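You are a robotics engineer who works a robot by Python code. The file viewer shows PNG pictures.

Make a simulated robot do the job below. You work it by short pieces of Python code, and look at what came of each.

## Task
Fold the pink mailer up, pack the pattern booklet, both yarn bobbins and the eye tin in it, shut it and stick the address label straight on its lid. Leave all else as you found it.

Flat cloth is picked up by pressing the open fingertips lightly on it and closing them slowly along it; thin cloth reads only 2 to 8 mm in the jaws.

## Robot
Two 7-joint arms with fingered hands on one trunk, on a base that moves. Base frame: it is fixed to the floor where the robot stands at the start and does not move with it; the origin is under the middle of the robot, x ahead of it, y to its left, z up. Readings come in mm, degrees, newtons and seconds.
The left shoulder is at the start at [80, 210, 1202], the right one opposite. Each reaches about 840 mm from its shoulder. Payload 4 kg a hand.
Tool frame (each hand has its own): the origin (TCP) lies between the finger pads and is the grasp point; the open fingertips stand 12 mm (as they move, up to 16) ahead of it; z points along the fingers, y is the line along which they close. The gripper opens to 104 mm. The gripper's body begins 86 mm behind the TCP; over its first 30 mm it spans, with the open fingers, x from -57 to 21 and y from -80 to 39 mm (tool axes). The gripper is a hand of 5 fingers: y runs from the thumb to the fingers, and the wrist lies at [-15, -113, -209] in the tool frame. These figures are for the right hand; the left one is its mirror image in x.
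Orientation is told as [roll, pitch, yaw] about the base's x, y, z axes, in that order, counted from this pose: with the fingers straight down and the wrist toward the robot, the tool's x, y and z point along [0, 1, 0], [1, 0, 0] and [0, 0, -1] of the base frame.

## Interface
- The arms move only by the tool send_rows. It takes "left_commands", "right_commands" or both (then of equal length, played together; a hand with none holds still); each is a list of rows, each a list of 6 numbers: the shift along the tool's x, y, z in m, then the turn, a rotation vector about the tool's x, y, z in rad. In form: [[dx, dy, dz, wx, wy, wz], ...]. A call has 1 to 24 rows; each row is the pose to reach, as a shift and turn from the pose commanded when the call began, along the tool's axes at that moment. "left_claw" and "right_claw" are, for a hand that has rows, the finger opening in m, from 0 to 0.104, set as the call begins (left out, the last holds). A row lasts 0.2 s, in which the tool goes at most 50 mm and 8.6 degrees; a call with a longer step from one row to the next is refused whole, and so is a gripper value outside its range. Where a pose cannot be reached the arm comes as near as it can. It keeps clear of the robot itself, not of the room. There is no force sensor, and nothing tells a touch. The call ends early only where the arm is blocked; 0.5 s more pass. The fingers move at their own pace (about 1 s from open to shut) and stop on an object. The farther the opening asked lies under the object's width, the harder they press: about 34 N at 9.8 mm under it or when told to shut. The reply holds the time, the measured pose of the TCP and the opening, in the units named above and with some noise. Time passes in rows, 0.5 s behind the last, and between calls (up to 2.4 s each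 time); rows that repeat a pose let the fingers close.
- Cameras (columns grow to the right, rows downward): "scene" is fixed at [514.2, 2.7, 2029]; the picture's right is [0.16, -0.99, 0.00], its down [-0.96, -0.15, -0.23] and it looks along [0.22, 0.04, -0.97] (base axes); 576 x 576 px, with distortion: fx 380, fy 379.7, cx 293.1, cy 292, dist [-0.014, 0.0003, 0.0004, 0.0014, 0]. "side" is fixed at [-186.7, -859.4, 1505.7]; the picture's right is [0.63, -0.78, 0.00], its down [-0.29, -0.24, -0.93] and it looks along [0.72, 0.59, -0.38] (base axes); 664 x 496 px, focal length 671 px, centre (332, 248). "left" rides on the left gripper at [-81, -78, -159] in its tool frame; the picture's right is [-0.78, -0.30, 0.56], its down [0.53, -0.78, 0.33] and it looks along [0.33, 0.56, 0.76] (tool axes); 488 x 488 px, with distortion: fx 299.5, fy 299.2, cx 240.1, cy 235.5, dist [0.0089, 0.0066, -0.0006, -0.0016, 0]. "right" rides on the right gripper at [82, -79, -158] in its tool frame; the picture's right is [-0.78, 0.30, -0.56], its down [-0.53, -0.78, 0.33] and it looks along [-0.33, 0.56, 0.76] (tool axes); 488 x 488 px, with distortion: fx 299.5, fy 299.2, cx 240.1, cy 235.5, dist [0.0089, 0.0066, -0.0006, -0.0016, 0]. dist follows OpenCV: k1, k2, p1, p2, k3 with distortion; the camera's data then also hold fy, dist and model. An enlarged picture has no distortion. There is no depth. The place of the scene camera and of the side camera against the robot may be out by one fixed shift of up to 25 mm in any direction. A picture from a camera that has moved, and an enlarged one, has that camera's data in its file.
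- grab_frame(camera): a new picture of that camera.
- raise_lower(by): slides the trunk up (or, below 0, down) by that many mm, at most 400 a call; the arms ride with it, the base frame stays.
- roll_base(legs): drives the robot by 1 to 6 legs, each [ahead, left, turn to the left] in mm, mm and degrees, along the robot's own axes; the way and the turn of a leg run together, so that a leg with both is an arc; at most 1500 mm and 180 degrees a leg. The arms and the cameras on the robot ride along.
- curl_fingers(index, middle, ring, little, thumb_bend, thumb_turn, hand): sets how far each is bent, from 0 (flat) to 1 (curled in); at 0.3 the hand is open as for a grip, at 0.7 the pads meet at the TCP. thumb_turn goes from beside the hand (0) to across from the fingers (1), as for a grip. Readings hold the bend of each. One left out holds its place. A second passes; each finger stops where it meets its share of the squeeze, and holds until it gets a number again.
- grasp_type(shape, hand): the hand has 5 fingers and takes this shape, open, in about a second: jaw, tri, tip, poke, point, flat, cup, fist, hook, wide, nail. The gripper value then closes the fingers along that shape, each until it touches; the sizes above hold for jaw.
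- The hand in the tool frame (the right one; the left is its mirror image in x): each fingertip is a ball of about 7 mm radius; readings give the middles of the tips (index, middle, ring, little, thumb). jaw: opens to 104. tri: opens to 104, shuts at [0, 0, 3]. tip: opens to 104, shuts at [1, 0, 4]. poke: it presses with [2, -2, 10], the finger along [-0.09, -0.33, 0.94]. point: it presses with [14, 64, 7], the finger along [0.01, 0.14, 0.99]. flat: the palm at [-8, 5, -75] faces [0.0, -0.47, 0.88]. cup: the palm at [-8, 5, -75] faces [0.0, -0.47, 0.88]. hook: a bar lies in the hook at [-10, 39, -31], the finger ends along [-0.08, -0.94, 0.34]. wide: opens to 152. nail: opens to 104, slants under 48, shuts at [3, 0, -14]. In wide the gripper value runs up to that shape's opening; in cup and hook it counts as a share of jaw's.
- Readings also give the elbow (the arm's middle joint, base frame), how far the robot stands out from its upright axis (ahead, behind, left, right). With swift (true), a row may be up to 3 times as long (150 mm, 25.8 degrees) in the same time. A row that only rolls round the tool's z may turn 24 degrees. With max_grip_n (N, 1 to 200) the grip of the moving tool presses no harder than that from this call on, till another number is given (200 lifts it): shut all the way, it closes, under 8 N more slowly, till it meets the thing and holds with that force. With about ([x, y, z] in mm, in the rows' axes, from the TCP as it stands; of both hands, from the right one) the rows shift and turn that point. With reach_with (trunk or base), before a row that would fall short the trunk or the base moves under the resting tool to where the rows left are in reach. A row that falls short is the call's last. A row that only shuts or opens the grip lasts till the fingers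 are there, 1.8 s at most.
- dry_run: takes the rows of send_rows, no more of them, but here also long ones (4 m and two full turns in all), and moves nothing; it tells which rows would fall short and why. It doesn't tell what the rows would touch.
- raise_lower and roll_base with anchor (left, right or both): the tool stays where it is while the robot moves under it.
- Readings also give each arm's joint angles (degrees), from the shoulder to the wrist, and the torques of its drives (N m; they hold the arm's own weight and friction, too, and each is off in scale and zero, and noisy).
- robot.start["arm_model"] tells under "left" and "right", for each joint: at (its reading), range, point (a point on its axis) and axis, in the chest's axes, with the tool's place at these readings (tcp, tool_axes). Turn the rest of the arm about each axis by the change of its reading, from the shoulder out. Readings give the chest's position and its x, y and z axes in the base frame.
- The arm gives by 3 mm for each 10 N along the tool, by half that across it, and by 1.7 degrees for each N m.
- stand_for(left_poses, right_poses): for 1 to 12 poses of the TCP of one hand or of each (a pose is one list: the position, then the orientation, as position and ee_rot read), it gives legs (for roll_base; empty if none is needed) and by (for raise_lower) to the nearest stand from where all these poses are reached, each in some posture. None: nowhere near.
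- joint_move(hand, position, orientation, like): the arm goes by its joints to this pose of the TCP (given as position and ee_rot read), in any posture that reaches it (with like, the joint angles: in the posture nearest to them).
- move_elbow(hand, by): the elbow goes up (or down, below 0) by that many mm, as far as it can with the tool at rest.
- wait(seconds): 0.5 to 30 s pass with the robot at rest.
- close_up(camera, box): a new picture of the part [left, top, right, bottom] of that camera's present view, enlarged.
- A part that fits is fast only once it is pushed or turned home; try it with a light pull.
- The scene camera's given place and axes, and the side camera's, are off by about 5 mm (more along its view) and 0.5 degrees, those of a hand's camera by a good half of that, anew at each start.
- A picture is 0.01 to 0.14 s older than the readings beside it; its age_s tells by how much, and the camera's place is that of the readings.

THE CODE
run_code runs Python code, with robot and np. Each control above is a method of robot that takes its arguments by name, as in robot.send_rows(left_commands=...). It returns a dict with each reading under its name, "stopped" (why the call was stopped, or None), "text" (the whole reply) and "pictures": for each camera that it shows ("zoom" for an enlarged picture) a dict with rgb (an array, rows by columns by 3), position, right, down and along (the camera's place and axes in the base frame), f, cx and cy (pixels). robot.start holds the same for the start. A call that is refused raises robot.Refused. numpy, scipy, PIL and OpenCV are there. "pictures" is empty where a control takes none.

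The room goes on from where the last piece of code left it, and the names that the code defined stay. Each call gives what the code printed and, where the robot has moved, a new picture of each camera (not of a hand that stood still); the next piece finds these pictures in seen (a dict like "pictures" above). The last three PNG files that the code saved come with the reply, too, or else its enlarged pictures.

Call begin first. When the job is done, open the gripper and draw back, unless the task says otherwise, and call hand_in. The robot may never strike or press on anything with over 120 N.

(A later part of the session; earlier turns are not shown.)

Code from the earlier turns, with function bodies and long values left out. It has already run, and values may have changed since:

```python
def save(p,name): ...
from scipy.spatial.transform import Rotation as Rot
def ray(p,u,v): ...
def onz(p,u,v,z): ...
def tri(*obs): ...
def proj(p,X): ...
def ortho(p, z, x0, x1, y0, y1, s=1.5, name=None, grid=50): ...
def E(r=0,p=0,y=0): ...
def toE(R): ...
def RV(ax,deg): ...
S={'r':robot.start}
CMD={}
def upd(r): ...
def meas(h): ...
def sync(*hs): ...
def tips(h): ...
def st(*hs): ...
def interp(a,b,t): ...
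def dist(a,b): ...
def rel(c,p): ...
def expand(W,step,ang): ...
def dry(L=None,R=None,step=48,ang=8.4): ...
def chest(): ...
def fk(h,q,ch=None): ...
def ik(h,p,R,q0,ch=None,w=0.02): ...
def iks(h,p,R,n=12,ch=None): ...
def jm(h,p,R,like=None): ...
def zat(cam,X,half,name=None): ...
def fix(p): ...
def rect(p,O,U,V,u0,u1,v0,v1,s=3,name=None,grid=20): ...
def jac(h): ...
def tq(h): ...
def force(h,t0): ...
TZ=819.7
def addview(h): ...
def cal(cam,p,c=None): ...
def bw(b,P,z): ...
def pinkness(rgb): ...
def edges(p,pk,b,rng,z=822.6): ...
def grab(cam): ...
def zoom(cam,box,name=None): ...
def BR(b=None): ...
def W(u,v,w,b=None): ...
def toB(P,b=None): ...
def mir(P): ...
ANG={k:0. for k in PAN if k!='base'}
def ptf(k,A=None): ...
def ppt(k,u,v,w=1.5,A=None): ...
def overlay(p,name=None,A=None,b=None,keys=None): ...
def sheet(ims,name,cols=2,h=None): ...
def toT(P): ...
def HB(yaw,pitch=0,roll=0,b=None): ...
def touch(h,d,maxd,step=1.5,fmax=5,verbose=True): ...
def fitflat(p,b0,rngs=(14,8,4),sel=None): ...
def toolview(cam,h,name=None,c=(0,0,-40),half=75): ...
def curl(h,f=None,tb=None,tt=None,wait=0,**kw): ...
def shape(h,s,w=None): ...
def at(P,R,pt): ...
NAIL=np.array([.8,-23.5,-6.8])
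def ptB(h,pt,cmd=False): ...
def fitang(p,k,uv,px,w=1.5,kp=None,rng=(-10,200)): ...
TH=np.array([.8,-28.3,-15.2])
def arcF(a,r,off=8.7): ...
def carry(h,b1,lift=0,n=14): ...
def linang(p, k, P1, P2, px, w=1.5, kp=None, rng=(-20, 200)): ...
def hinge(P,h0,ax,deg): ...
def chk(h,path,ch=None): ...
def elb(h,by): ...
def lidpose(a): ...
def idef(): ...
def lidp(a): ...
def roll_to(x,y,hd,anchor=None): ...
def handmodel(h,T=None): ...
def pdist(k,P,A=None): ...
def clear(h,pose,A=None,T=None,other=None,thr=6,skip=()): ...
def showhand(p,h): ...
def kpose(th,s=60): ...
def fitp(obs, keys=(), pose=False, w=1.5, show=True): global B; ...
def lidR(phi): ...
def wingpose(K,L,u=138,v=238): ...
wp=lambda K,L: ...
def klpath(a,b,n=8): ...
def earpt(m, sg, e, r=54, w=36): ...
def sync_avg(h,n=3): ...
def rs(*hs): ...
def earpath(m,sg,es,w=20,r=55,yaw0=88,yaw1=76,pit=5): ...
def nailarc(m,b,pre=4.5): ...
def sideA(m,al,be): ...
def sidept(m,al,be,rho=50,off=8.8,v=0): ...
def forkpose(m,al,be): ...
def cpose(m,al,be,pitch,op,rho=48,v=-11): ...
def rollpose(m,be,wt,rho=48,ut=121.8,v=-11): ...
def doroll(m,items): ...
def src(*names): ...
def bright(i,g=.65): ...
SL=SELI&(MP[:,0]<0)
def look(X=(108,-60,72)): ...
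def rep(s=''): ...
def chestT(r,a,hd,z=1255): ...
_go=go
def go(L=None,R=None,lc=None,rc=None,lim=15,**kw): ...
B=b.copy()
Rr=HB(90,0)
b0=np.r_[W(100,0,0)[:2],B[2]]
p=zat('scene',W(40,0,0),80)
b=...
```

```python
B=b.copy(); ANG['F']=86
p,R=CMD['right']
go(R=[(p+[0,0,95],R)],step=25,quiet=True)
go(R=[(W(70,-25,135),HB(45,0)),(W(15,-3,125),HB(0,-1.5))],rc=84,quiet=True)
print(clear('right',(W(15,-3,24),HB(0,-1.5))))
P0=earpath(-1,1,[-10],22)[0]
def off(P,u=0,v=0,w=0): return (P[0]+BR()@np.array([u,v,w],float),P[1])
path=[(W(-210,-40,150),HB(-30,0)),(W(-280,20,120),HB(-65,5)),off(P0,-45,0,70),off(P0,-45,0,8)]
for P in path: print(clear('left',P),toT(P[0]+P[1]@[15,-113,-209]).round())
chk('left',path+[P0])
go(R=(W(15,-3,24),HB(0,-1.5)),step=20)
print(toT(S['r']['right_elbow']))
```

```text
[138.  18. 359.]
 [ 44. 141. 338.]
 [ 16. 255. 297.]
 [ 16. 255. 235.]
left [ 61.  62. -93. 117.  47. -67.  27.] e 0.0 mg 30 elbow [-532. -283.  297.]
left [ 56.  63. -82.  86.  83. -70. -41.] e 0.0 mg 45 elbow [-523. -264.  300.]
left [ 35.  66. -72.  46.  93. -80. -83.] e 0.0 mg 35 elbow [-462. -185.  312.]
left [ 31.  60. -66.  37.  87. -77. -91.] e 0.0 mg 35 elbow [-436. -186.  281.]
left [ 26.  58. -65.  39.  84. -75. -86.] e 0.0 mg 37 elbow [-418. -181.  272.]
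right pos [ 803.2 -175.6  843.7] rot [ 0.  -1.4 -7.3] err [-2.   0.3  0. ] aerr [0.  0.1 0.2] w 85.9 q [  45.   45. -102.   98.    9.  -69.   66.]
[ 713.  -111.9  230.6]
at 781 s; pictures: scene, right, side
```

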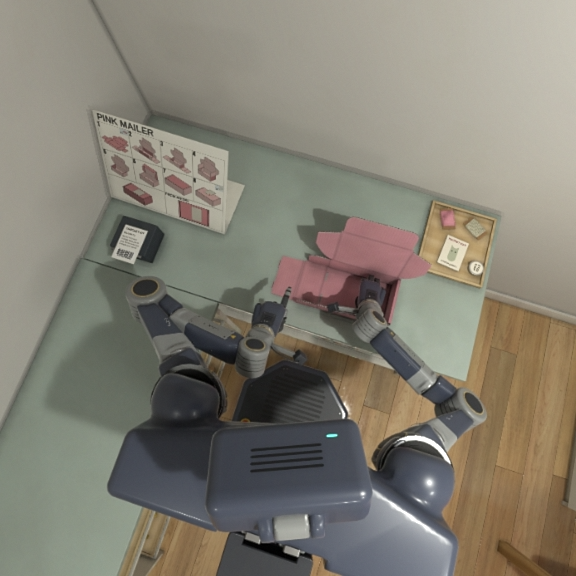

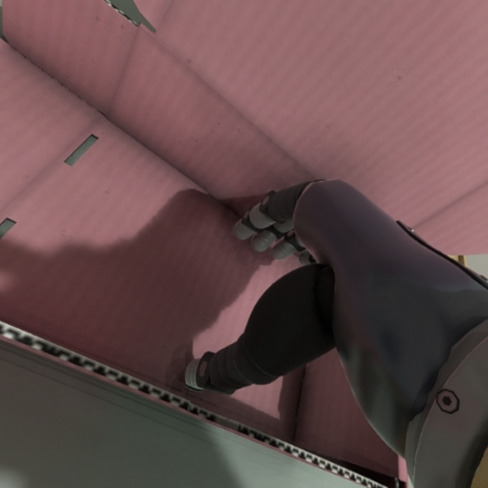

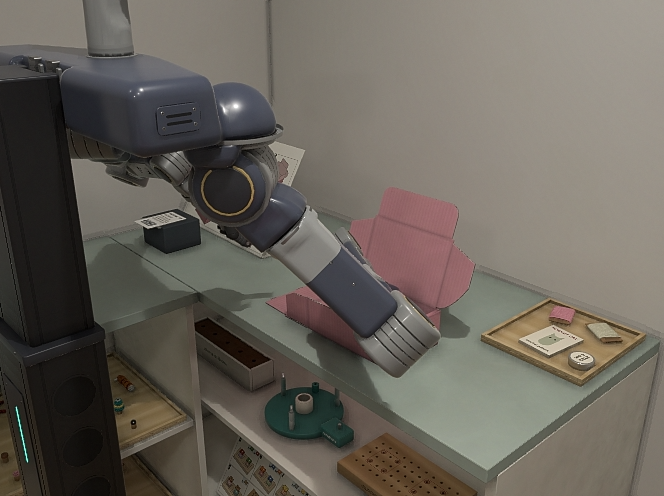

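```python
go(R=(W(15,-3,7),HB(0,-1.5)),step=6)
go(L=path,step=25)
go(L=[off(P0,-20,0,2),P0],step=12)
print(toB(tips('left'))[0], earpt(-1,1,-10,55,22))
p=zat('scene',W(-120,30,30),50)
sheet([overlay(p),grab('left')['rgb'],grab('right')['rgb']],'a.png',3,560)
```

```text
right pos [ 804.2 -175.   834.2] rot [ 0.1 -1.3 -7.4] err [-1.   0.9  7.5] aerr [0.1 0.2 0.1] w 84.4 q [  45.   44. -102.   97.    9.  -67.   66.]
left pos [946.  125.8 836.2] rot [ -0.1   4.9 -95.5] err [ 0.2  0.  -0.3] aerr [-0.1  0.1  0. ] w 47.6 q [ 33.  68. -92.  38. 112. -69. -92.]
left pos [938.9  81.5 828.1] rot [ -0.1   4.9 -95.5] err [-1.   0.4 -0.4] aerr [-0.1  0.1  0. ] w 47.6 q [ 29.  67. -92.  40. 110. -66. -87.]
[-162.6   87.7   22. ] (np.float64(-163.10159281666907), np.float64(88.91391954879104), 22)
at 788 s; pictures: scene, right, left, side, a.png
```

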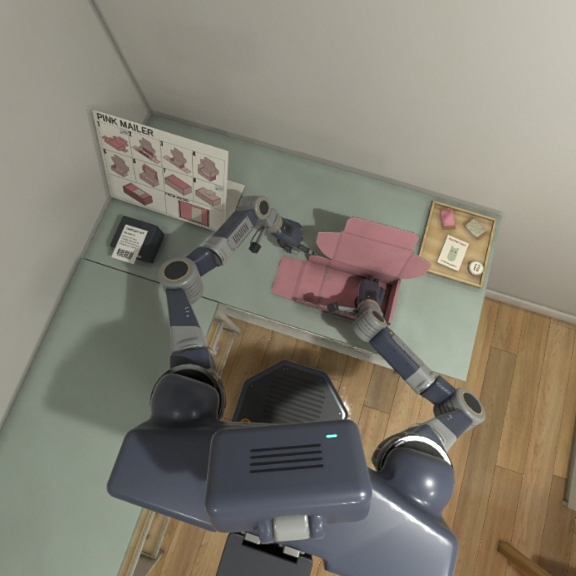

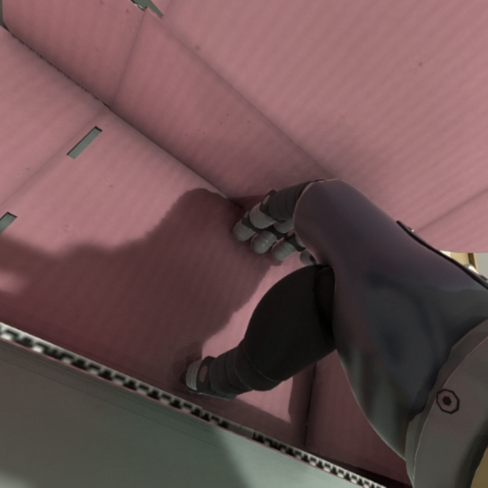

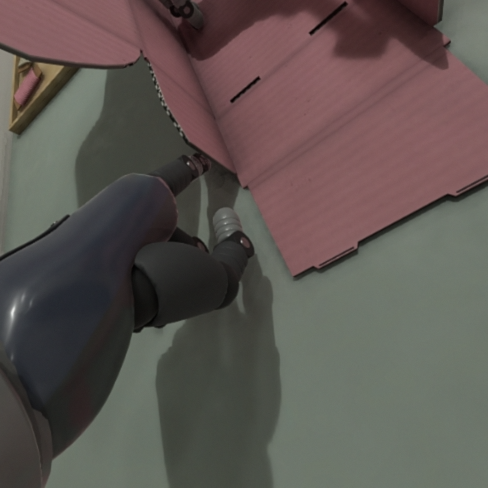

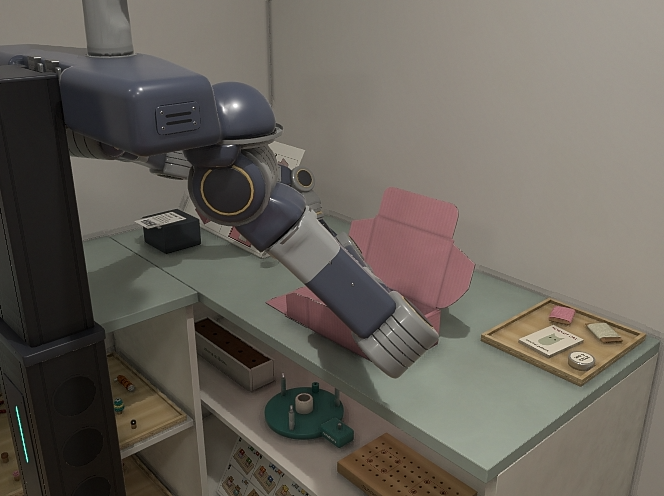

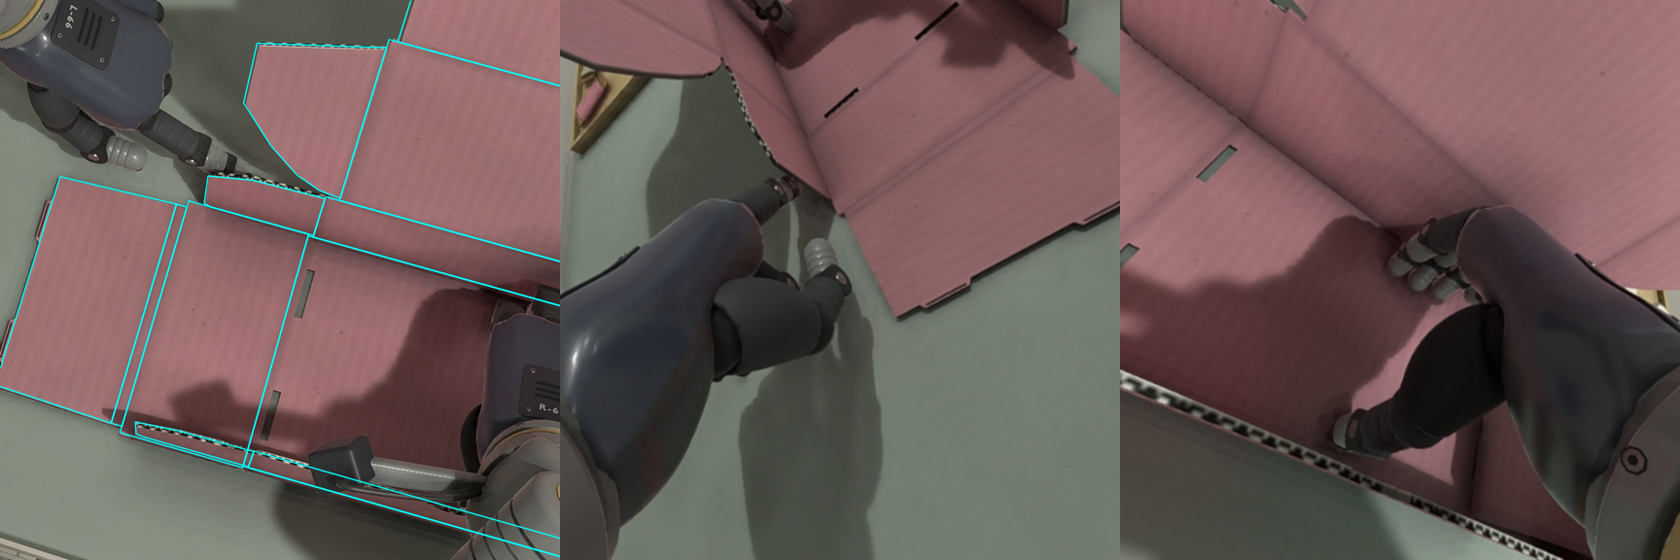

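```python
def ep(sg,es,w): return [earpath(-1,sg,[e],w,np.interp(e,[0,128],[55,50]))[0] for e in es]
go(L=ep(1,range(-4,61,8),21),step=10)
print(toB(tips('left'))[0], np.round(earpt(-1,1,60,53,21)))
ANG['kel']=60
p=zat('scene',W(-120,30,30),50)
sheet([overlay(p),grab('left')['rgb'],grab('right')['rgb']],'a.png',3,560)
```

```text
left pos [871.   72.5 827.5] rot [  0.1   5.  -90.8] err [-0.2  0.6 -0. ] aerr [-0.  -0.1  0.2] w 48.8 q [  43.   66. -102.   66.  103.  -54.  -68.]
[-144.    33.6   23.2] [-145.   29.   21.]
at 791 s; pictures: scene, left, side, a.png
```

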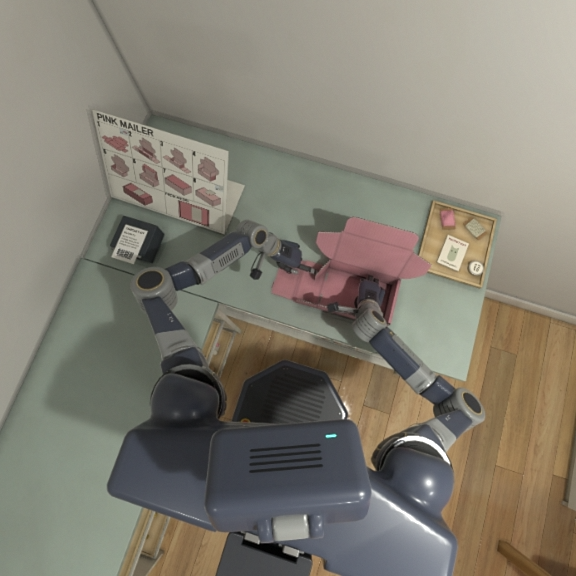

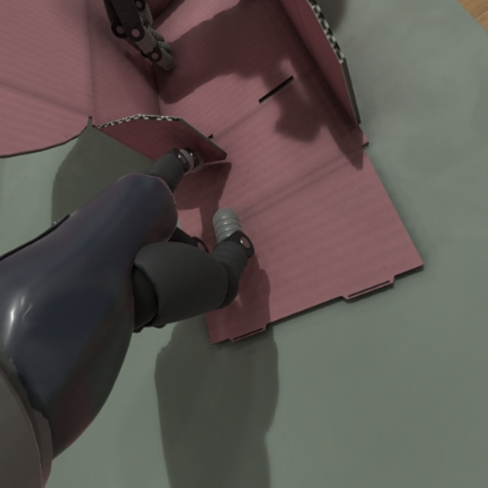

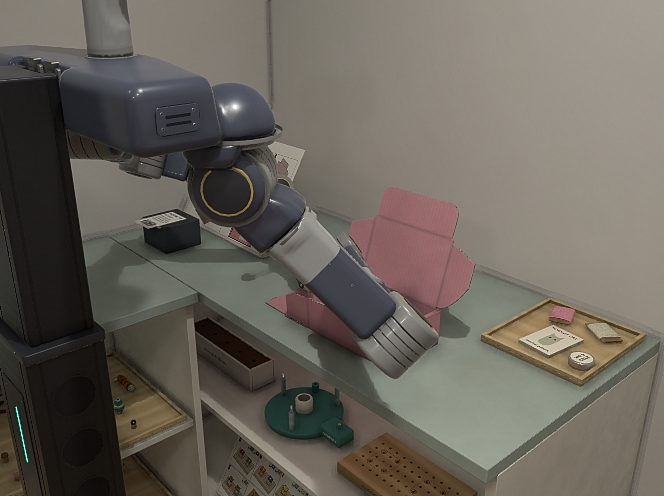

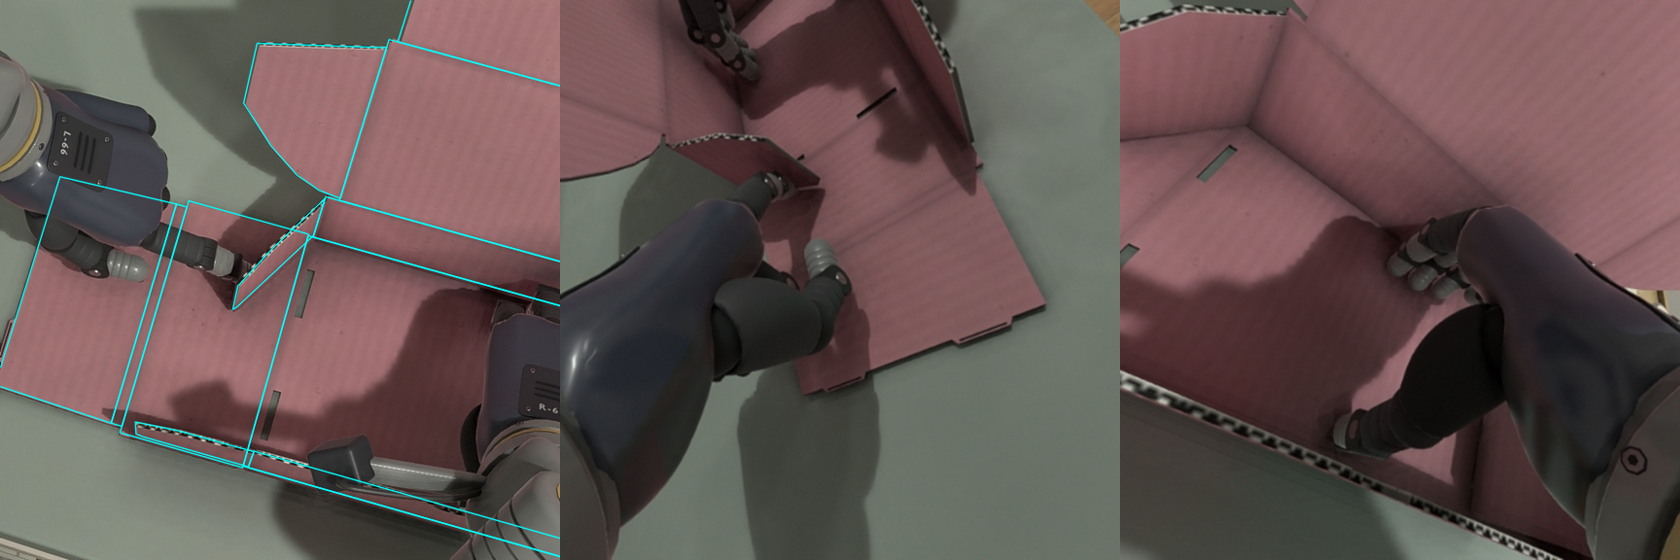

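```python
go(L=ep(1,list(range(68,128,8))+[129],21),step=10)
print(toB(tips('left'))[0], np.round(earpt(-1,1,129,50,21)))
ANG['kel']=128
p=zat('scene',W(-120,30,30),50); i1=overlay(p)
go(L=ep(1,[115,100,85,72],21),step=14,quiet=True)
ANG['kel']=85
p=zat('scene',W(-120,30,30),50)
sheet([i1,overlay(p),grab('right')['rgb']],'a.png',3,560)
```

```text
left pos [848.4  15.6 827.7] rot [ -0.2   4.8 -83.5] err [0.6 0.4 0.2] aerr [-0.2  0.2  0. ] w 45.6 q [  39.   67. -106.   74.   96.  -45.  -48.]
[-85.   20.2  20.3] [-86.  26.  21.]
at 795 s; pictures: scene, left, side, a.png
```

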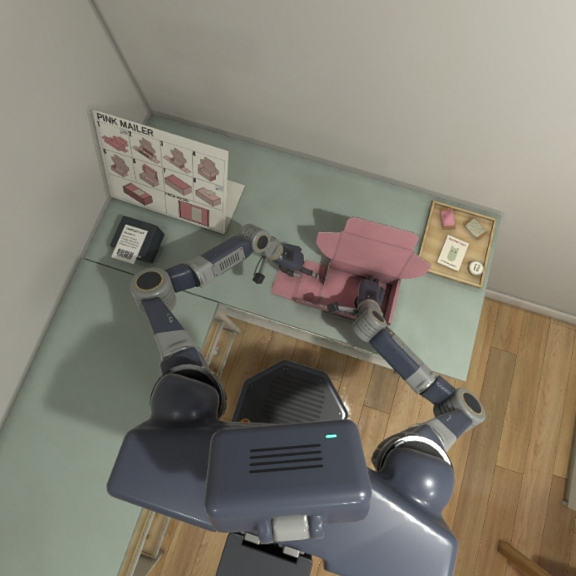

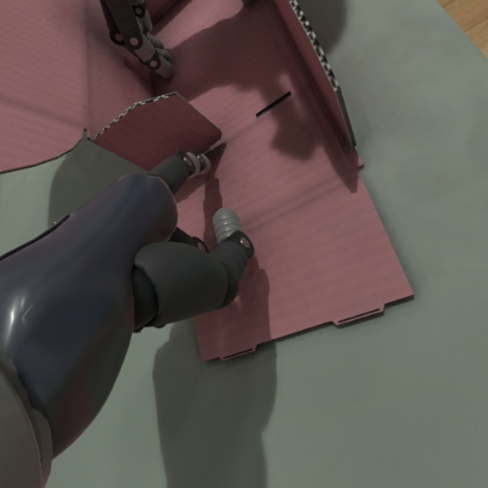

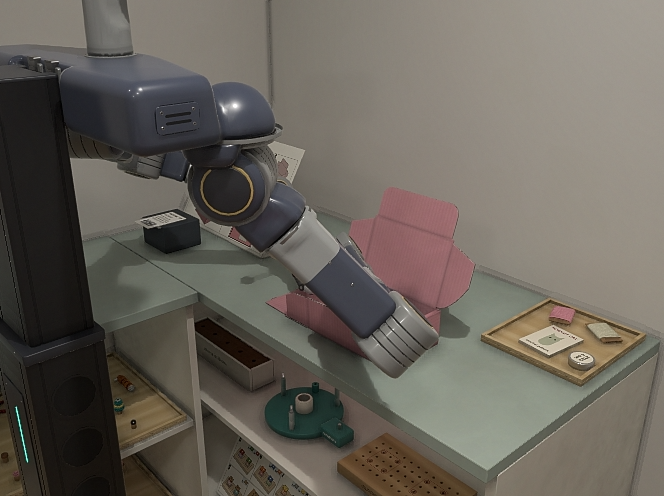

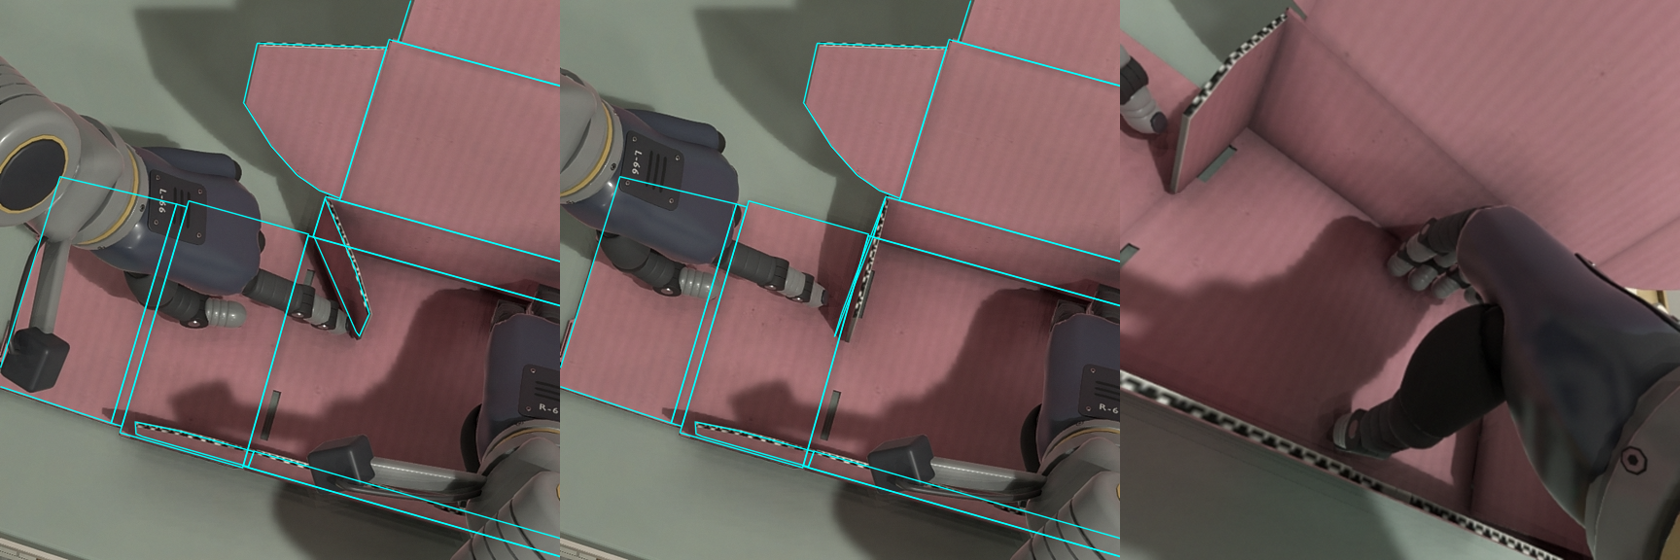

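```python
ANG['kel']=89
P0=ep(-1,[-10],16)[0]
cur=CMD['left']
path=[off(cur,-70,0,15),off(P0,-50,40,25),off(P0,-45,0,10),off(P0,-20,0,1),P0]
for P in path: print(clear('left',P,other=meas('right')))
for e in (10,30,50,70,90,110,128):
    print(e,clear('left',ep(-1,[e],16)[0],{**ANG,'fel':e},other=meas('right')))
go(L=path,step=20)
p=zat('scene',W(-120,-30,30),50)
sheet([overlay(p),grab('left')['rgb'],zat('side',W(-140,-70,30),60)['rgb']],'a.png',3,500)
```

```text
fel:idx 5
10 fel:idx -3, ol:idx 6
30 fel:idx -2, ol:idx 6
50 fel:idx -2, ol:idx 6
70 fel:idx -1, ol:idx 6
90 fel:idx -0, ol:idx 6
110 base:idx 6, fel:idx 1
128 base:idx 6, fel:idx 2
left pos [763.6 102.8 822.3] rot [  0.    4.8 -95.4] err [-0.  -1.6 -0.2] aerr [-0.2  0.   0.1] w 47.7 q [  62.   66. -113.   90.   95.  -51.  -65.]
at 798 s; pictures: scene, left, side, a.png
```

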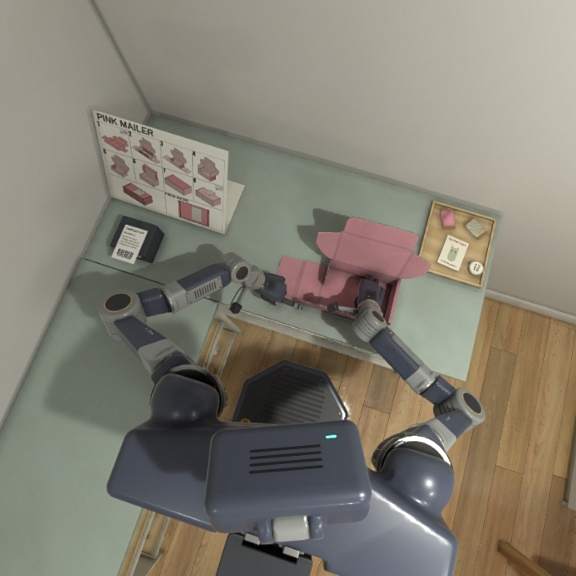

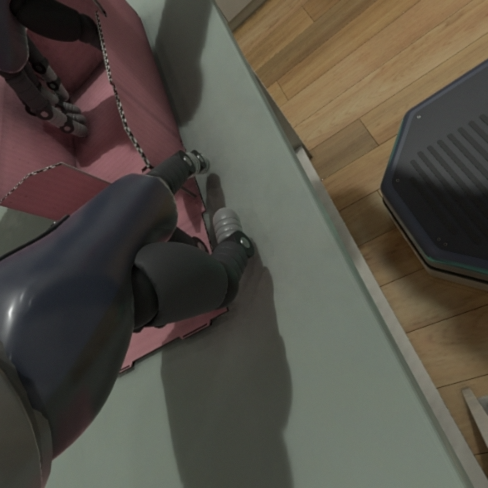

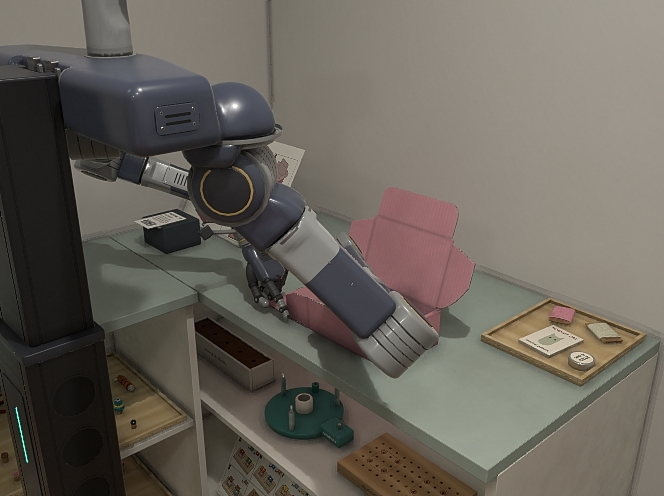

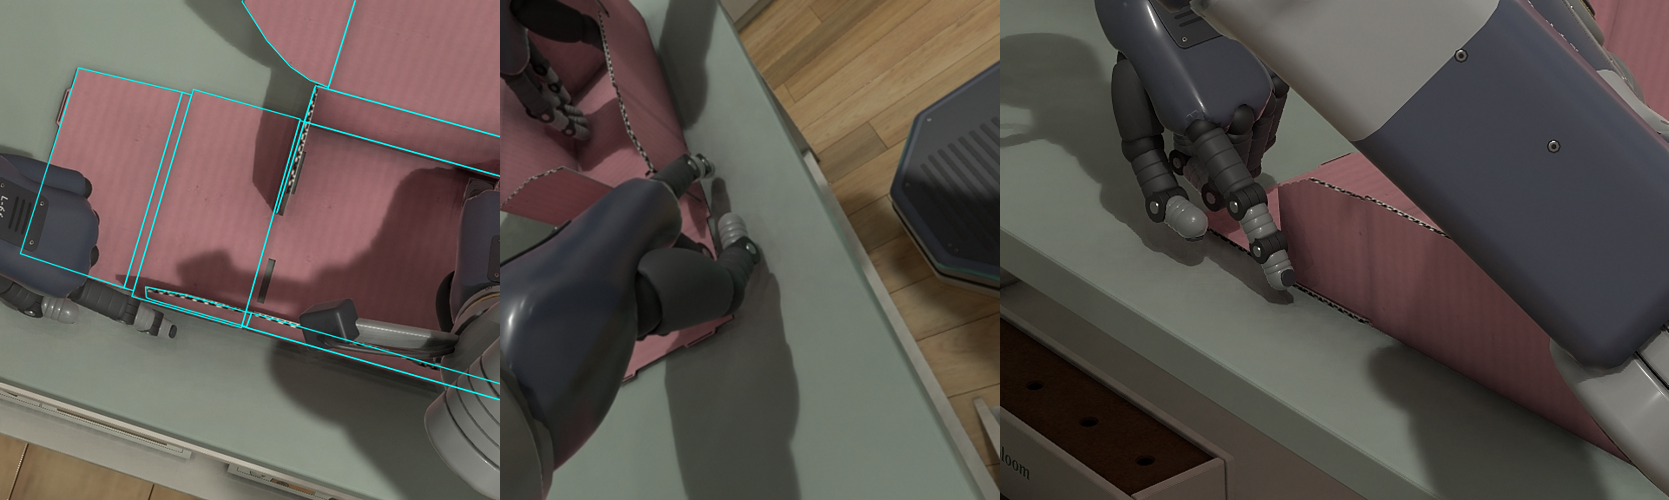

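```python
go(L=ep(-1,range(-4,61,8),16),step=10)
print(toB(tips('left'))[0], np.round(earpt(-1,-1,60,53,16)))
ANG['fel']=60
p=zat('scene',W(-120,-30,30),50)
sheet([overlay(p),grab('left')['rgb'],grab('right')['rgb']],'a.png',3,500)
```

```text
left pos [819.9  78.6 822.4] rot [  0.1   4.8 -95.5] err [-0.3  0.3 -0.1] aerr [-0.2 -0.1  0. ] w 50.9 q [  50.   65. -106.   77.  100.  -54.  -68.]
[-139.9  -30.8   19.6] [-145.  -29.   16.]
at 801 s; pictures: scene, left, side, a.png
```

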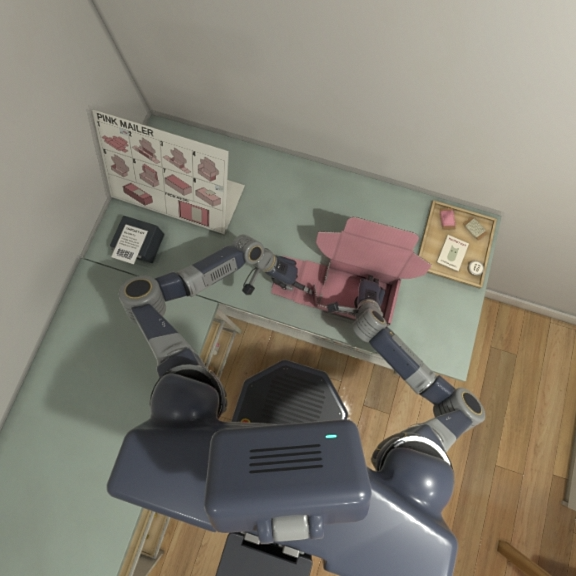

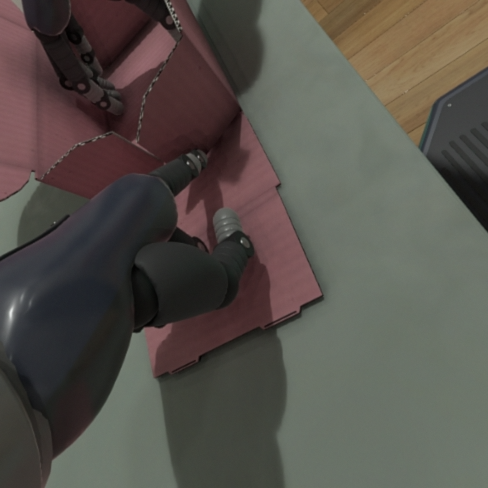

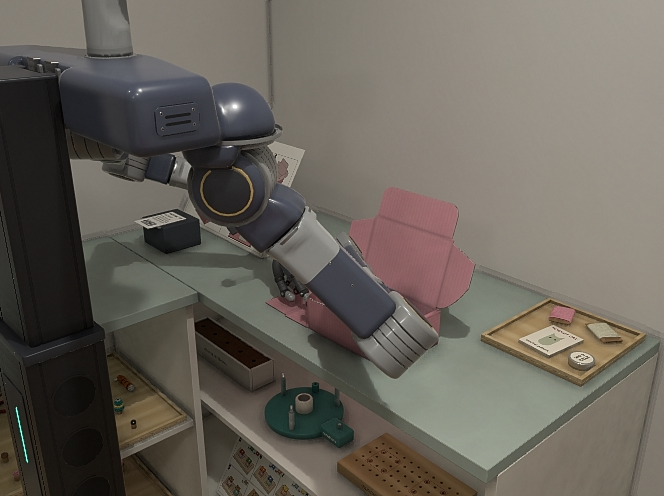

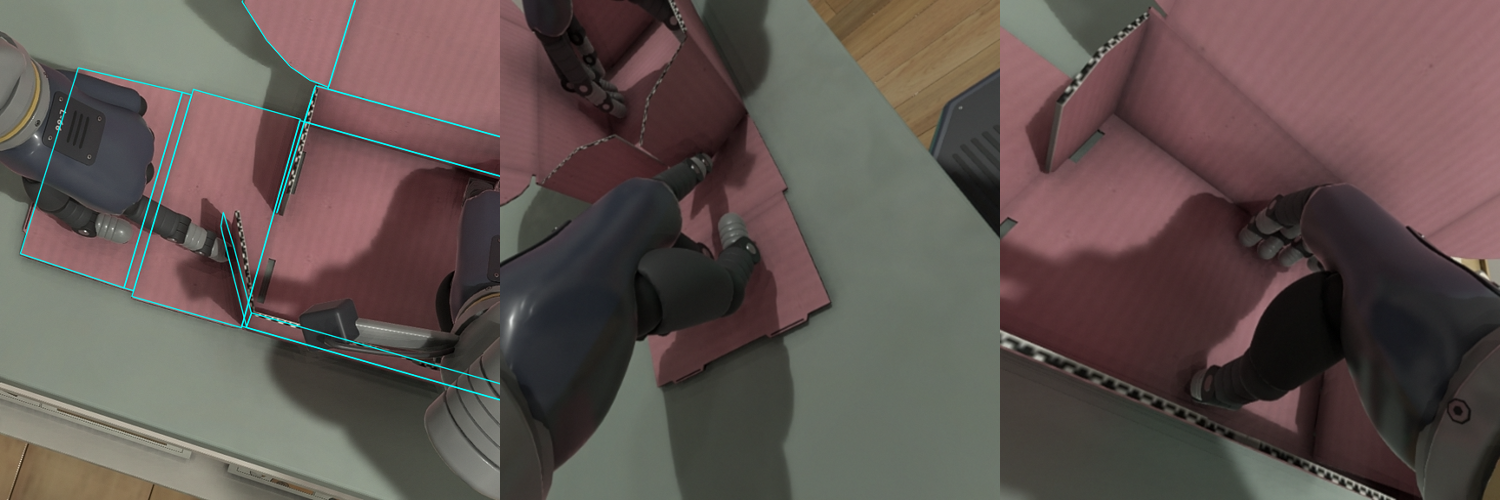

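```python
go(L=ep(-1,list(range(68,125,8))+[127],16),step=10)
print(toB(tips('left'))[0], np.round(earpt(-1,-1,127,50,16)))
ANG['fel']=128
p=zat('scene',W(-120,-30,30),50); i1=overlay(p)
go(L=ep(-1,[115,100,85,70],17),step=14,quiet=True)
ANG['fel']=87
p=zat('scene',W(-120,-30,30),50)
sheet([i1,overlay(p),grab('right')['rgb']],'a.png',3,560)
```

```text
left pos [818.8  21.3 824.8] rot [  0.1   4.8 -95.3] err [1.8 0.1 2.3] aerr [-0.2 -0.1  0.2] w 52.6 q [  41.   65. -106.   76.   97.  -50.  -60.]
[-83.1 -17.5  23. ] [-88. -25.  16.]
at 804 s; pictures: scene, left, side, a.png
```

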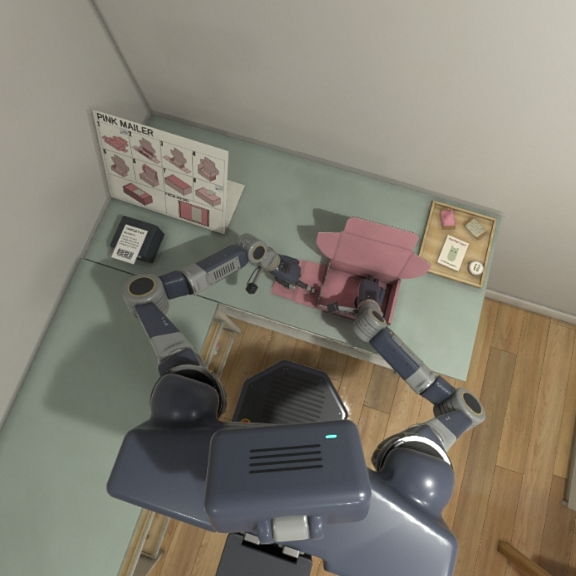

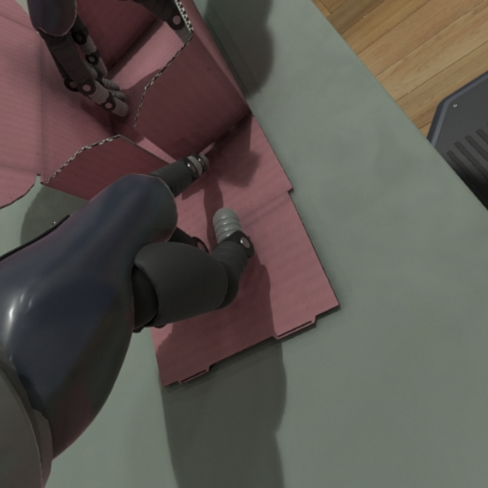

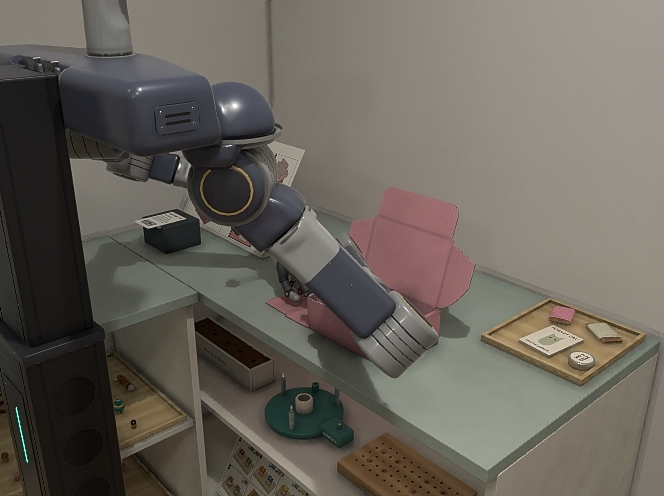

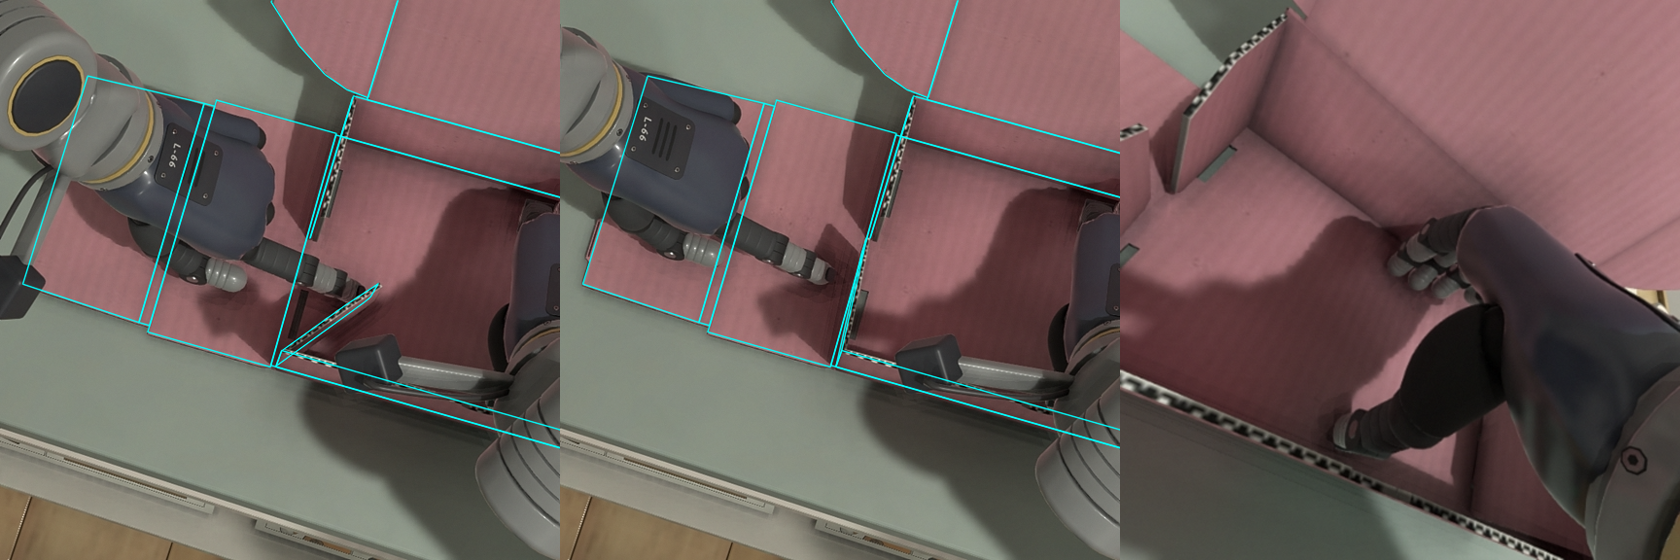

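```python
go(L=[off(CMD['left'],-40,0,60)],R=[(W(15,-3,24),HB(0,-1.5))],step=20,quiet=True)
go(R=[(W(38,-3,24),HB(0,-1.5)),(W(38,-3,7),HB(0,-1.5))],step=8,quiet=True)
Rn=HB(-90,2); NL=NAIL*[-1,1,1]
go(L=at(W(-273,0,70),Rn,NL),step=25,quiet=True)
shape('left','nail',40); curl('left',[.92,None,None,None],wait=.5)
print(TH,NAIL)
p=zat('scene',W(-120,0,30),60); b=fitflat(p,B,(8,4),SL)
sheet([overlay(p),grab('left')['rgb']],'a.png',2,600); st()
```

```text
left nail [[-1.4, 27.1, -13.9], [9.3, -3.9, -47.2], [24.2, -6.6, -55.0], [37.0, -8.6, -62.3], [-1.5, -27.8, -14.9]]
left [0.92, 0.93, 0.95, 0.96, 0.43, 1.0] [[-4.2, -15.7, -42.5], [9.3, -3.9, -47.2], [24.2, -6.6, -55.0], [37.0, -8.6, -62.3], [-1.5, -27.8, -14.9]]
[  0.8 -28.3 -15.2] [  0.8 -23.5  -6.8]
fit [ 809.9 -161.4   -7.6] 19 0.12
left pos [843.4  86.4 882. ] rot [ -0.3   1.9 -97.4] err [-0.2  0.3 -0.1] aerr [-0.1  0.3  0.1] w 16.3 q [ 50.  70. -99.  76. 106. -62. -72.]
right pos [ 801.4 -199.9  833.9] rot [ 0.1 -1.  -7. ] err [-0.8 -1.2  7.2] aerr [0.2 0.5 0.5] w 84.7 q [  51.   46. -105.   98.   10.  -65.   63.]
at 814 s; pictures: scene, right, left, side, a.png
```

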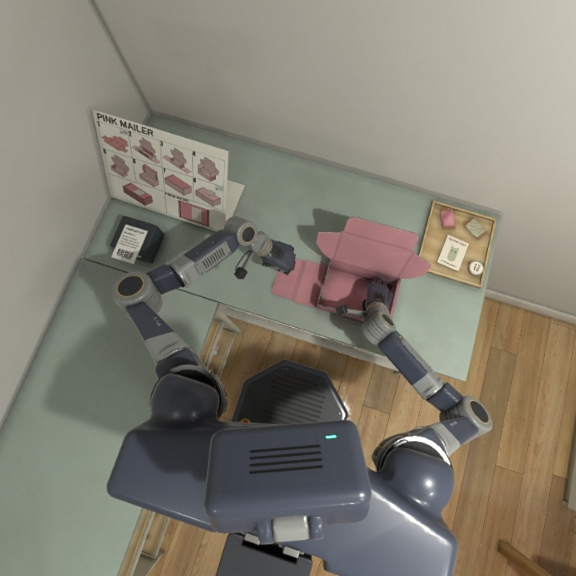

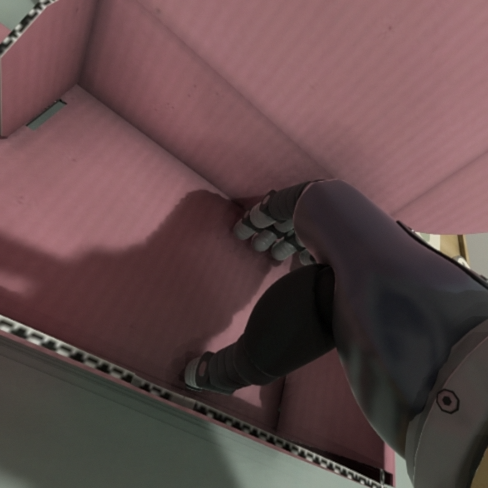

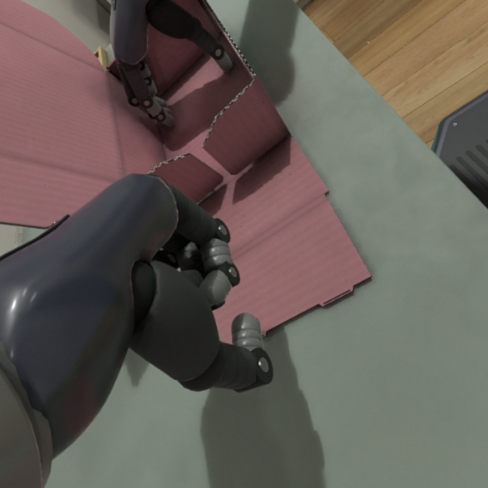

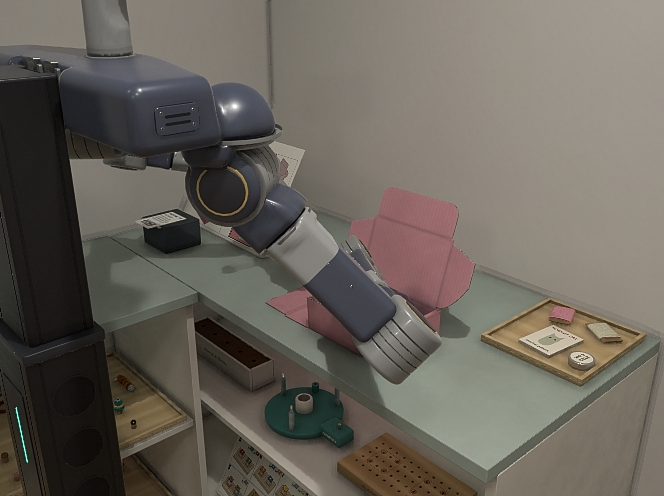

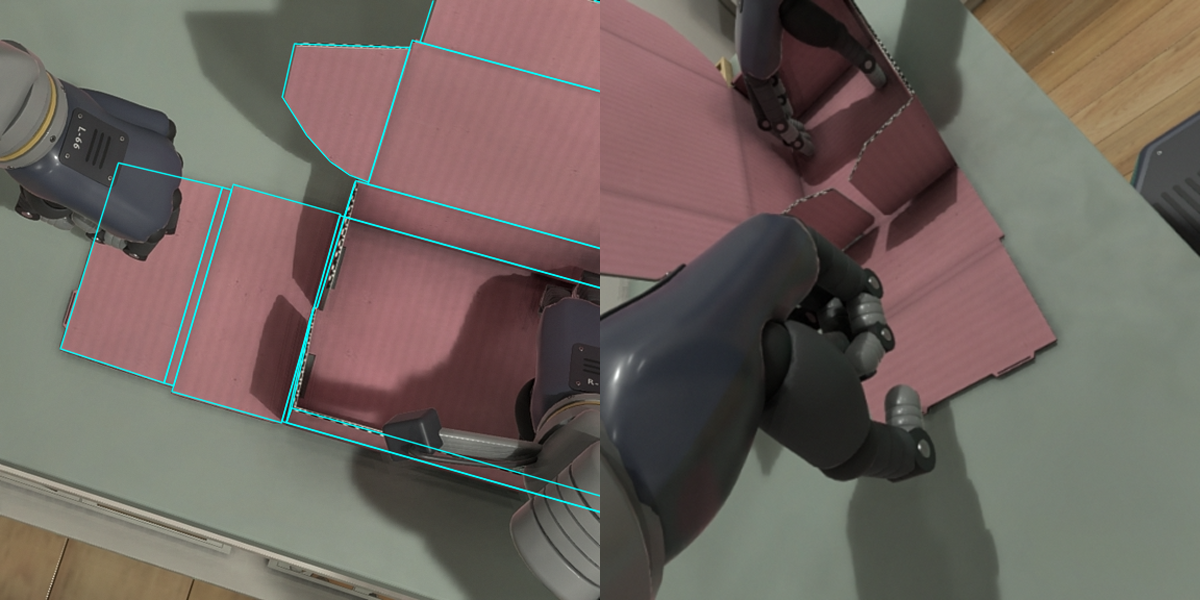

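```python
B=b.copy(); Rn=HB(-90,2)
go(L=at(W(-273,0,6),Rn,NL),step=20,quiet=True)
for w in (2,0,-1.5,-2.5):
    go(L=at(W(-273,0,w),Rn,NL),step=3,hold=1,quiet=True); print(w,ptB('left',NL).round(1),S['r']['left_fingertips'][4])
i0=zat('left',W(-266,0,2),45)['rgb']
go(L=at(W(-261,0,-2.5),Rn,NL),step=2.5,hold=1,quiet=True); print(ptB('left',NL).round(1),S['r']['left_fingertips'][4])
i1=zat('left',W(-266,0,2),45)['rgb']; i2=zat('side',W(-262,-20,5),32)['rgb']
sheet([bright(i,.8) for i in (i0,i1,i2)],'a.png',3,520)
```

```text
2 [-272.9   -0.2    1.7] [-1.5, -27.8, -14.9]
0 [-272.5   -0.4    0.2] [-1.5, -27.8, -14.9]
-1.5 [-272.1    0.1    0.1] [-1.5, -27.8, -14.9]
-2.5 [-272.2    0.5    0.1] [-1.5, -27.8, -14.9]
[-263.4    0.5    0.5] [-0.7, -28.9, -14.8]
at 820 s; pictures: scene, left, side, a.png
```

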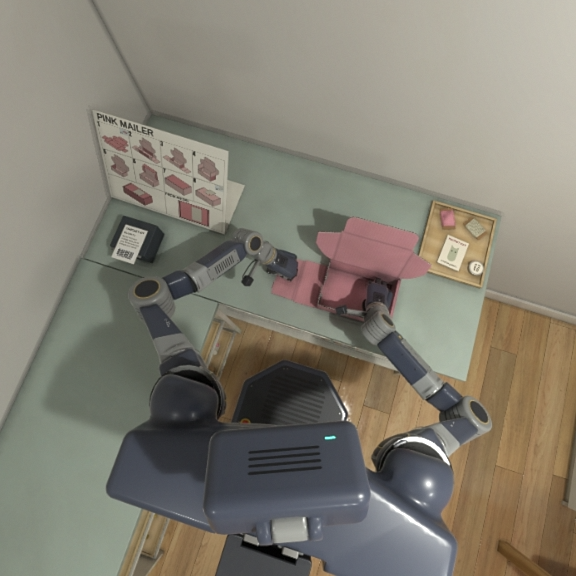

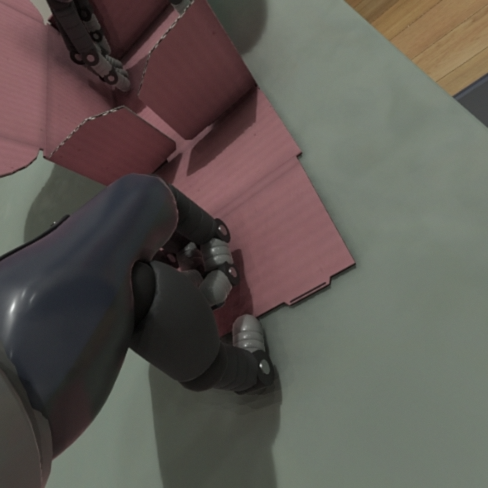

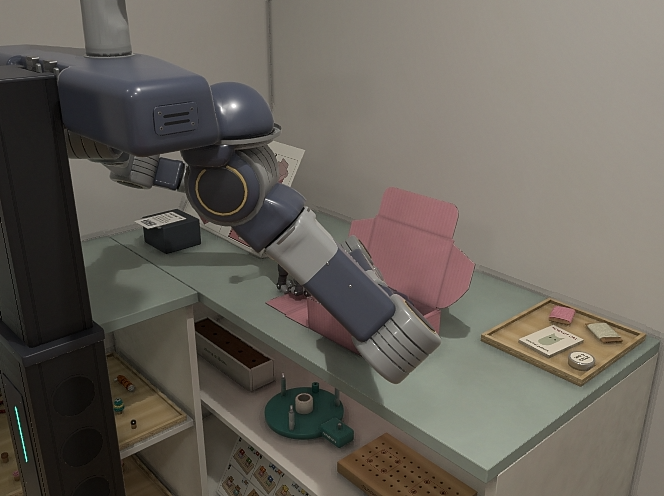

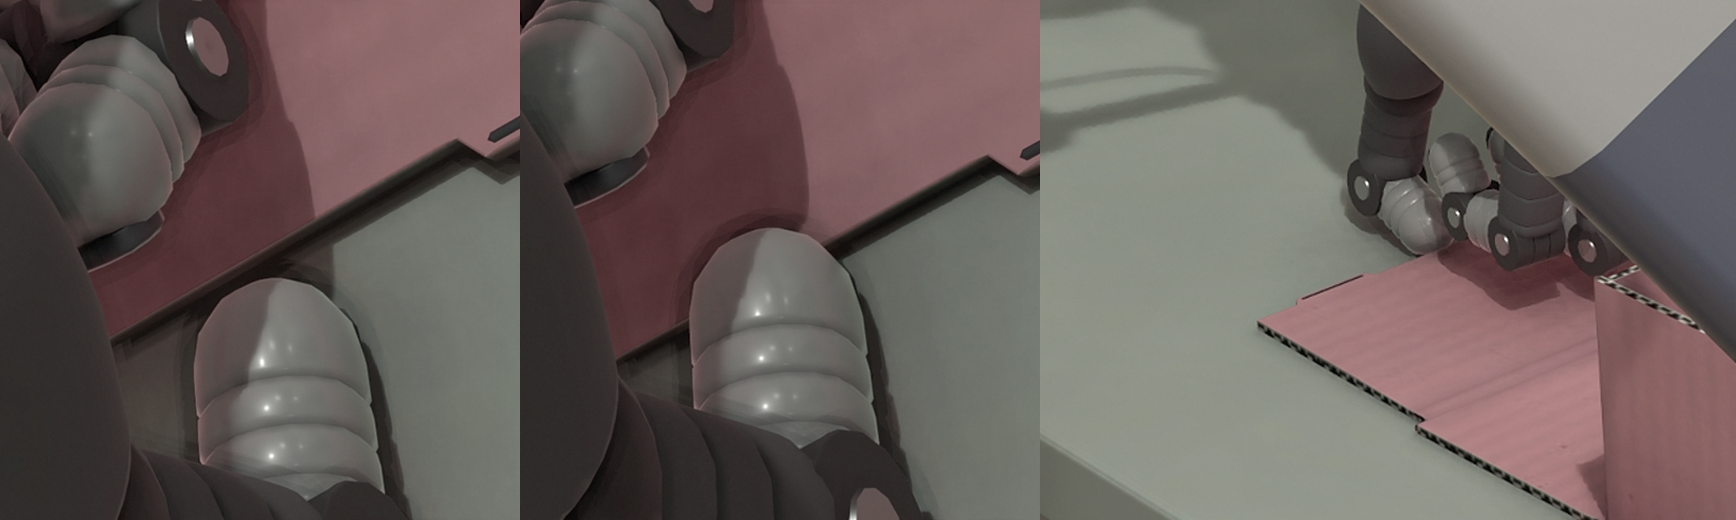

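```python
go(L=[at(W(-u,0,w),Rn,NL) for u,w in ((260.5,4),(260,9),(259,16))],step=3,hold=1,quiet=True); print(ptB('left',NL).round(1),S['r']['left_fingertips'][4])
i1=zat('left',W(-255,0,12),70)['rgb']; i2=zat('side',W(-245,-20,10),40)['rgb']; p=zat('scene',W(-120,0,30),60)
sheet([bright(i,.8) for i in (i1,i2,overlay(p))],'a.png',3,520)
```

```text
[-262.1   -0.7   15.7] [0.0, -29.7, -13.8]
at 822 s; pictures: scene, left, side, a.png
```

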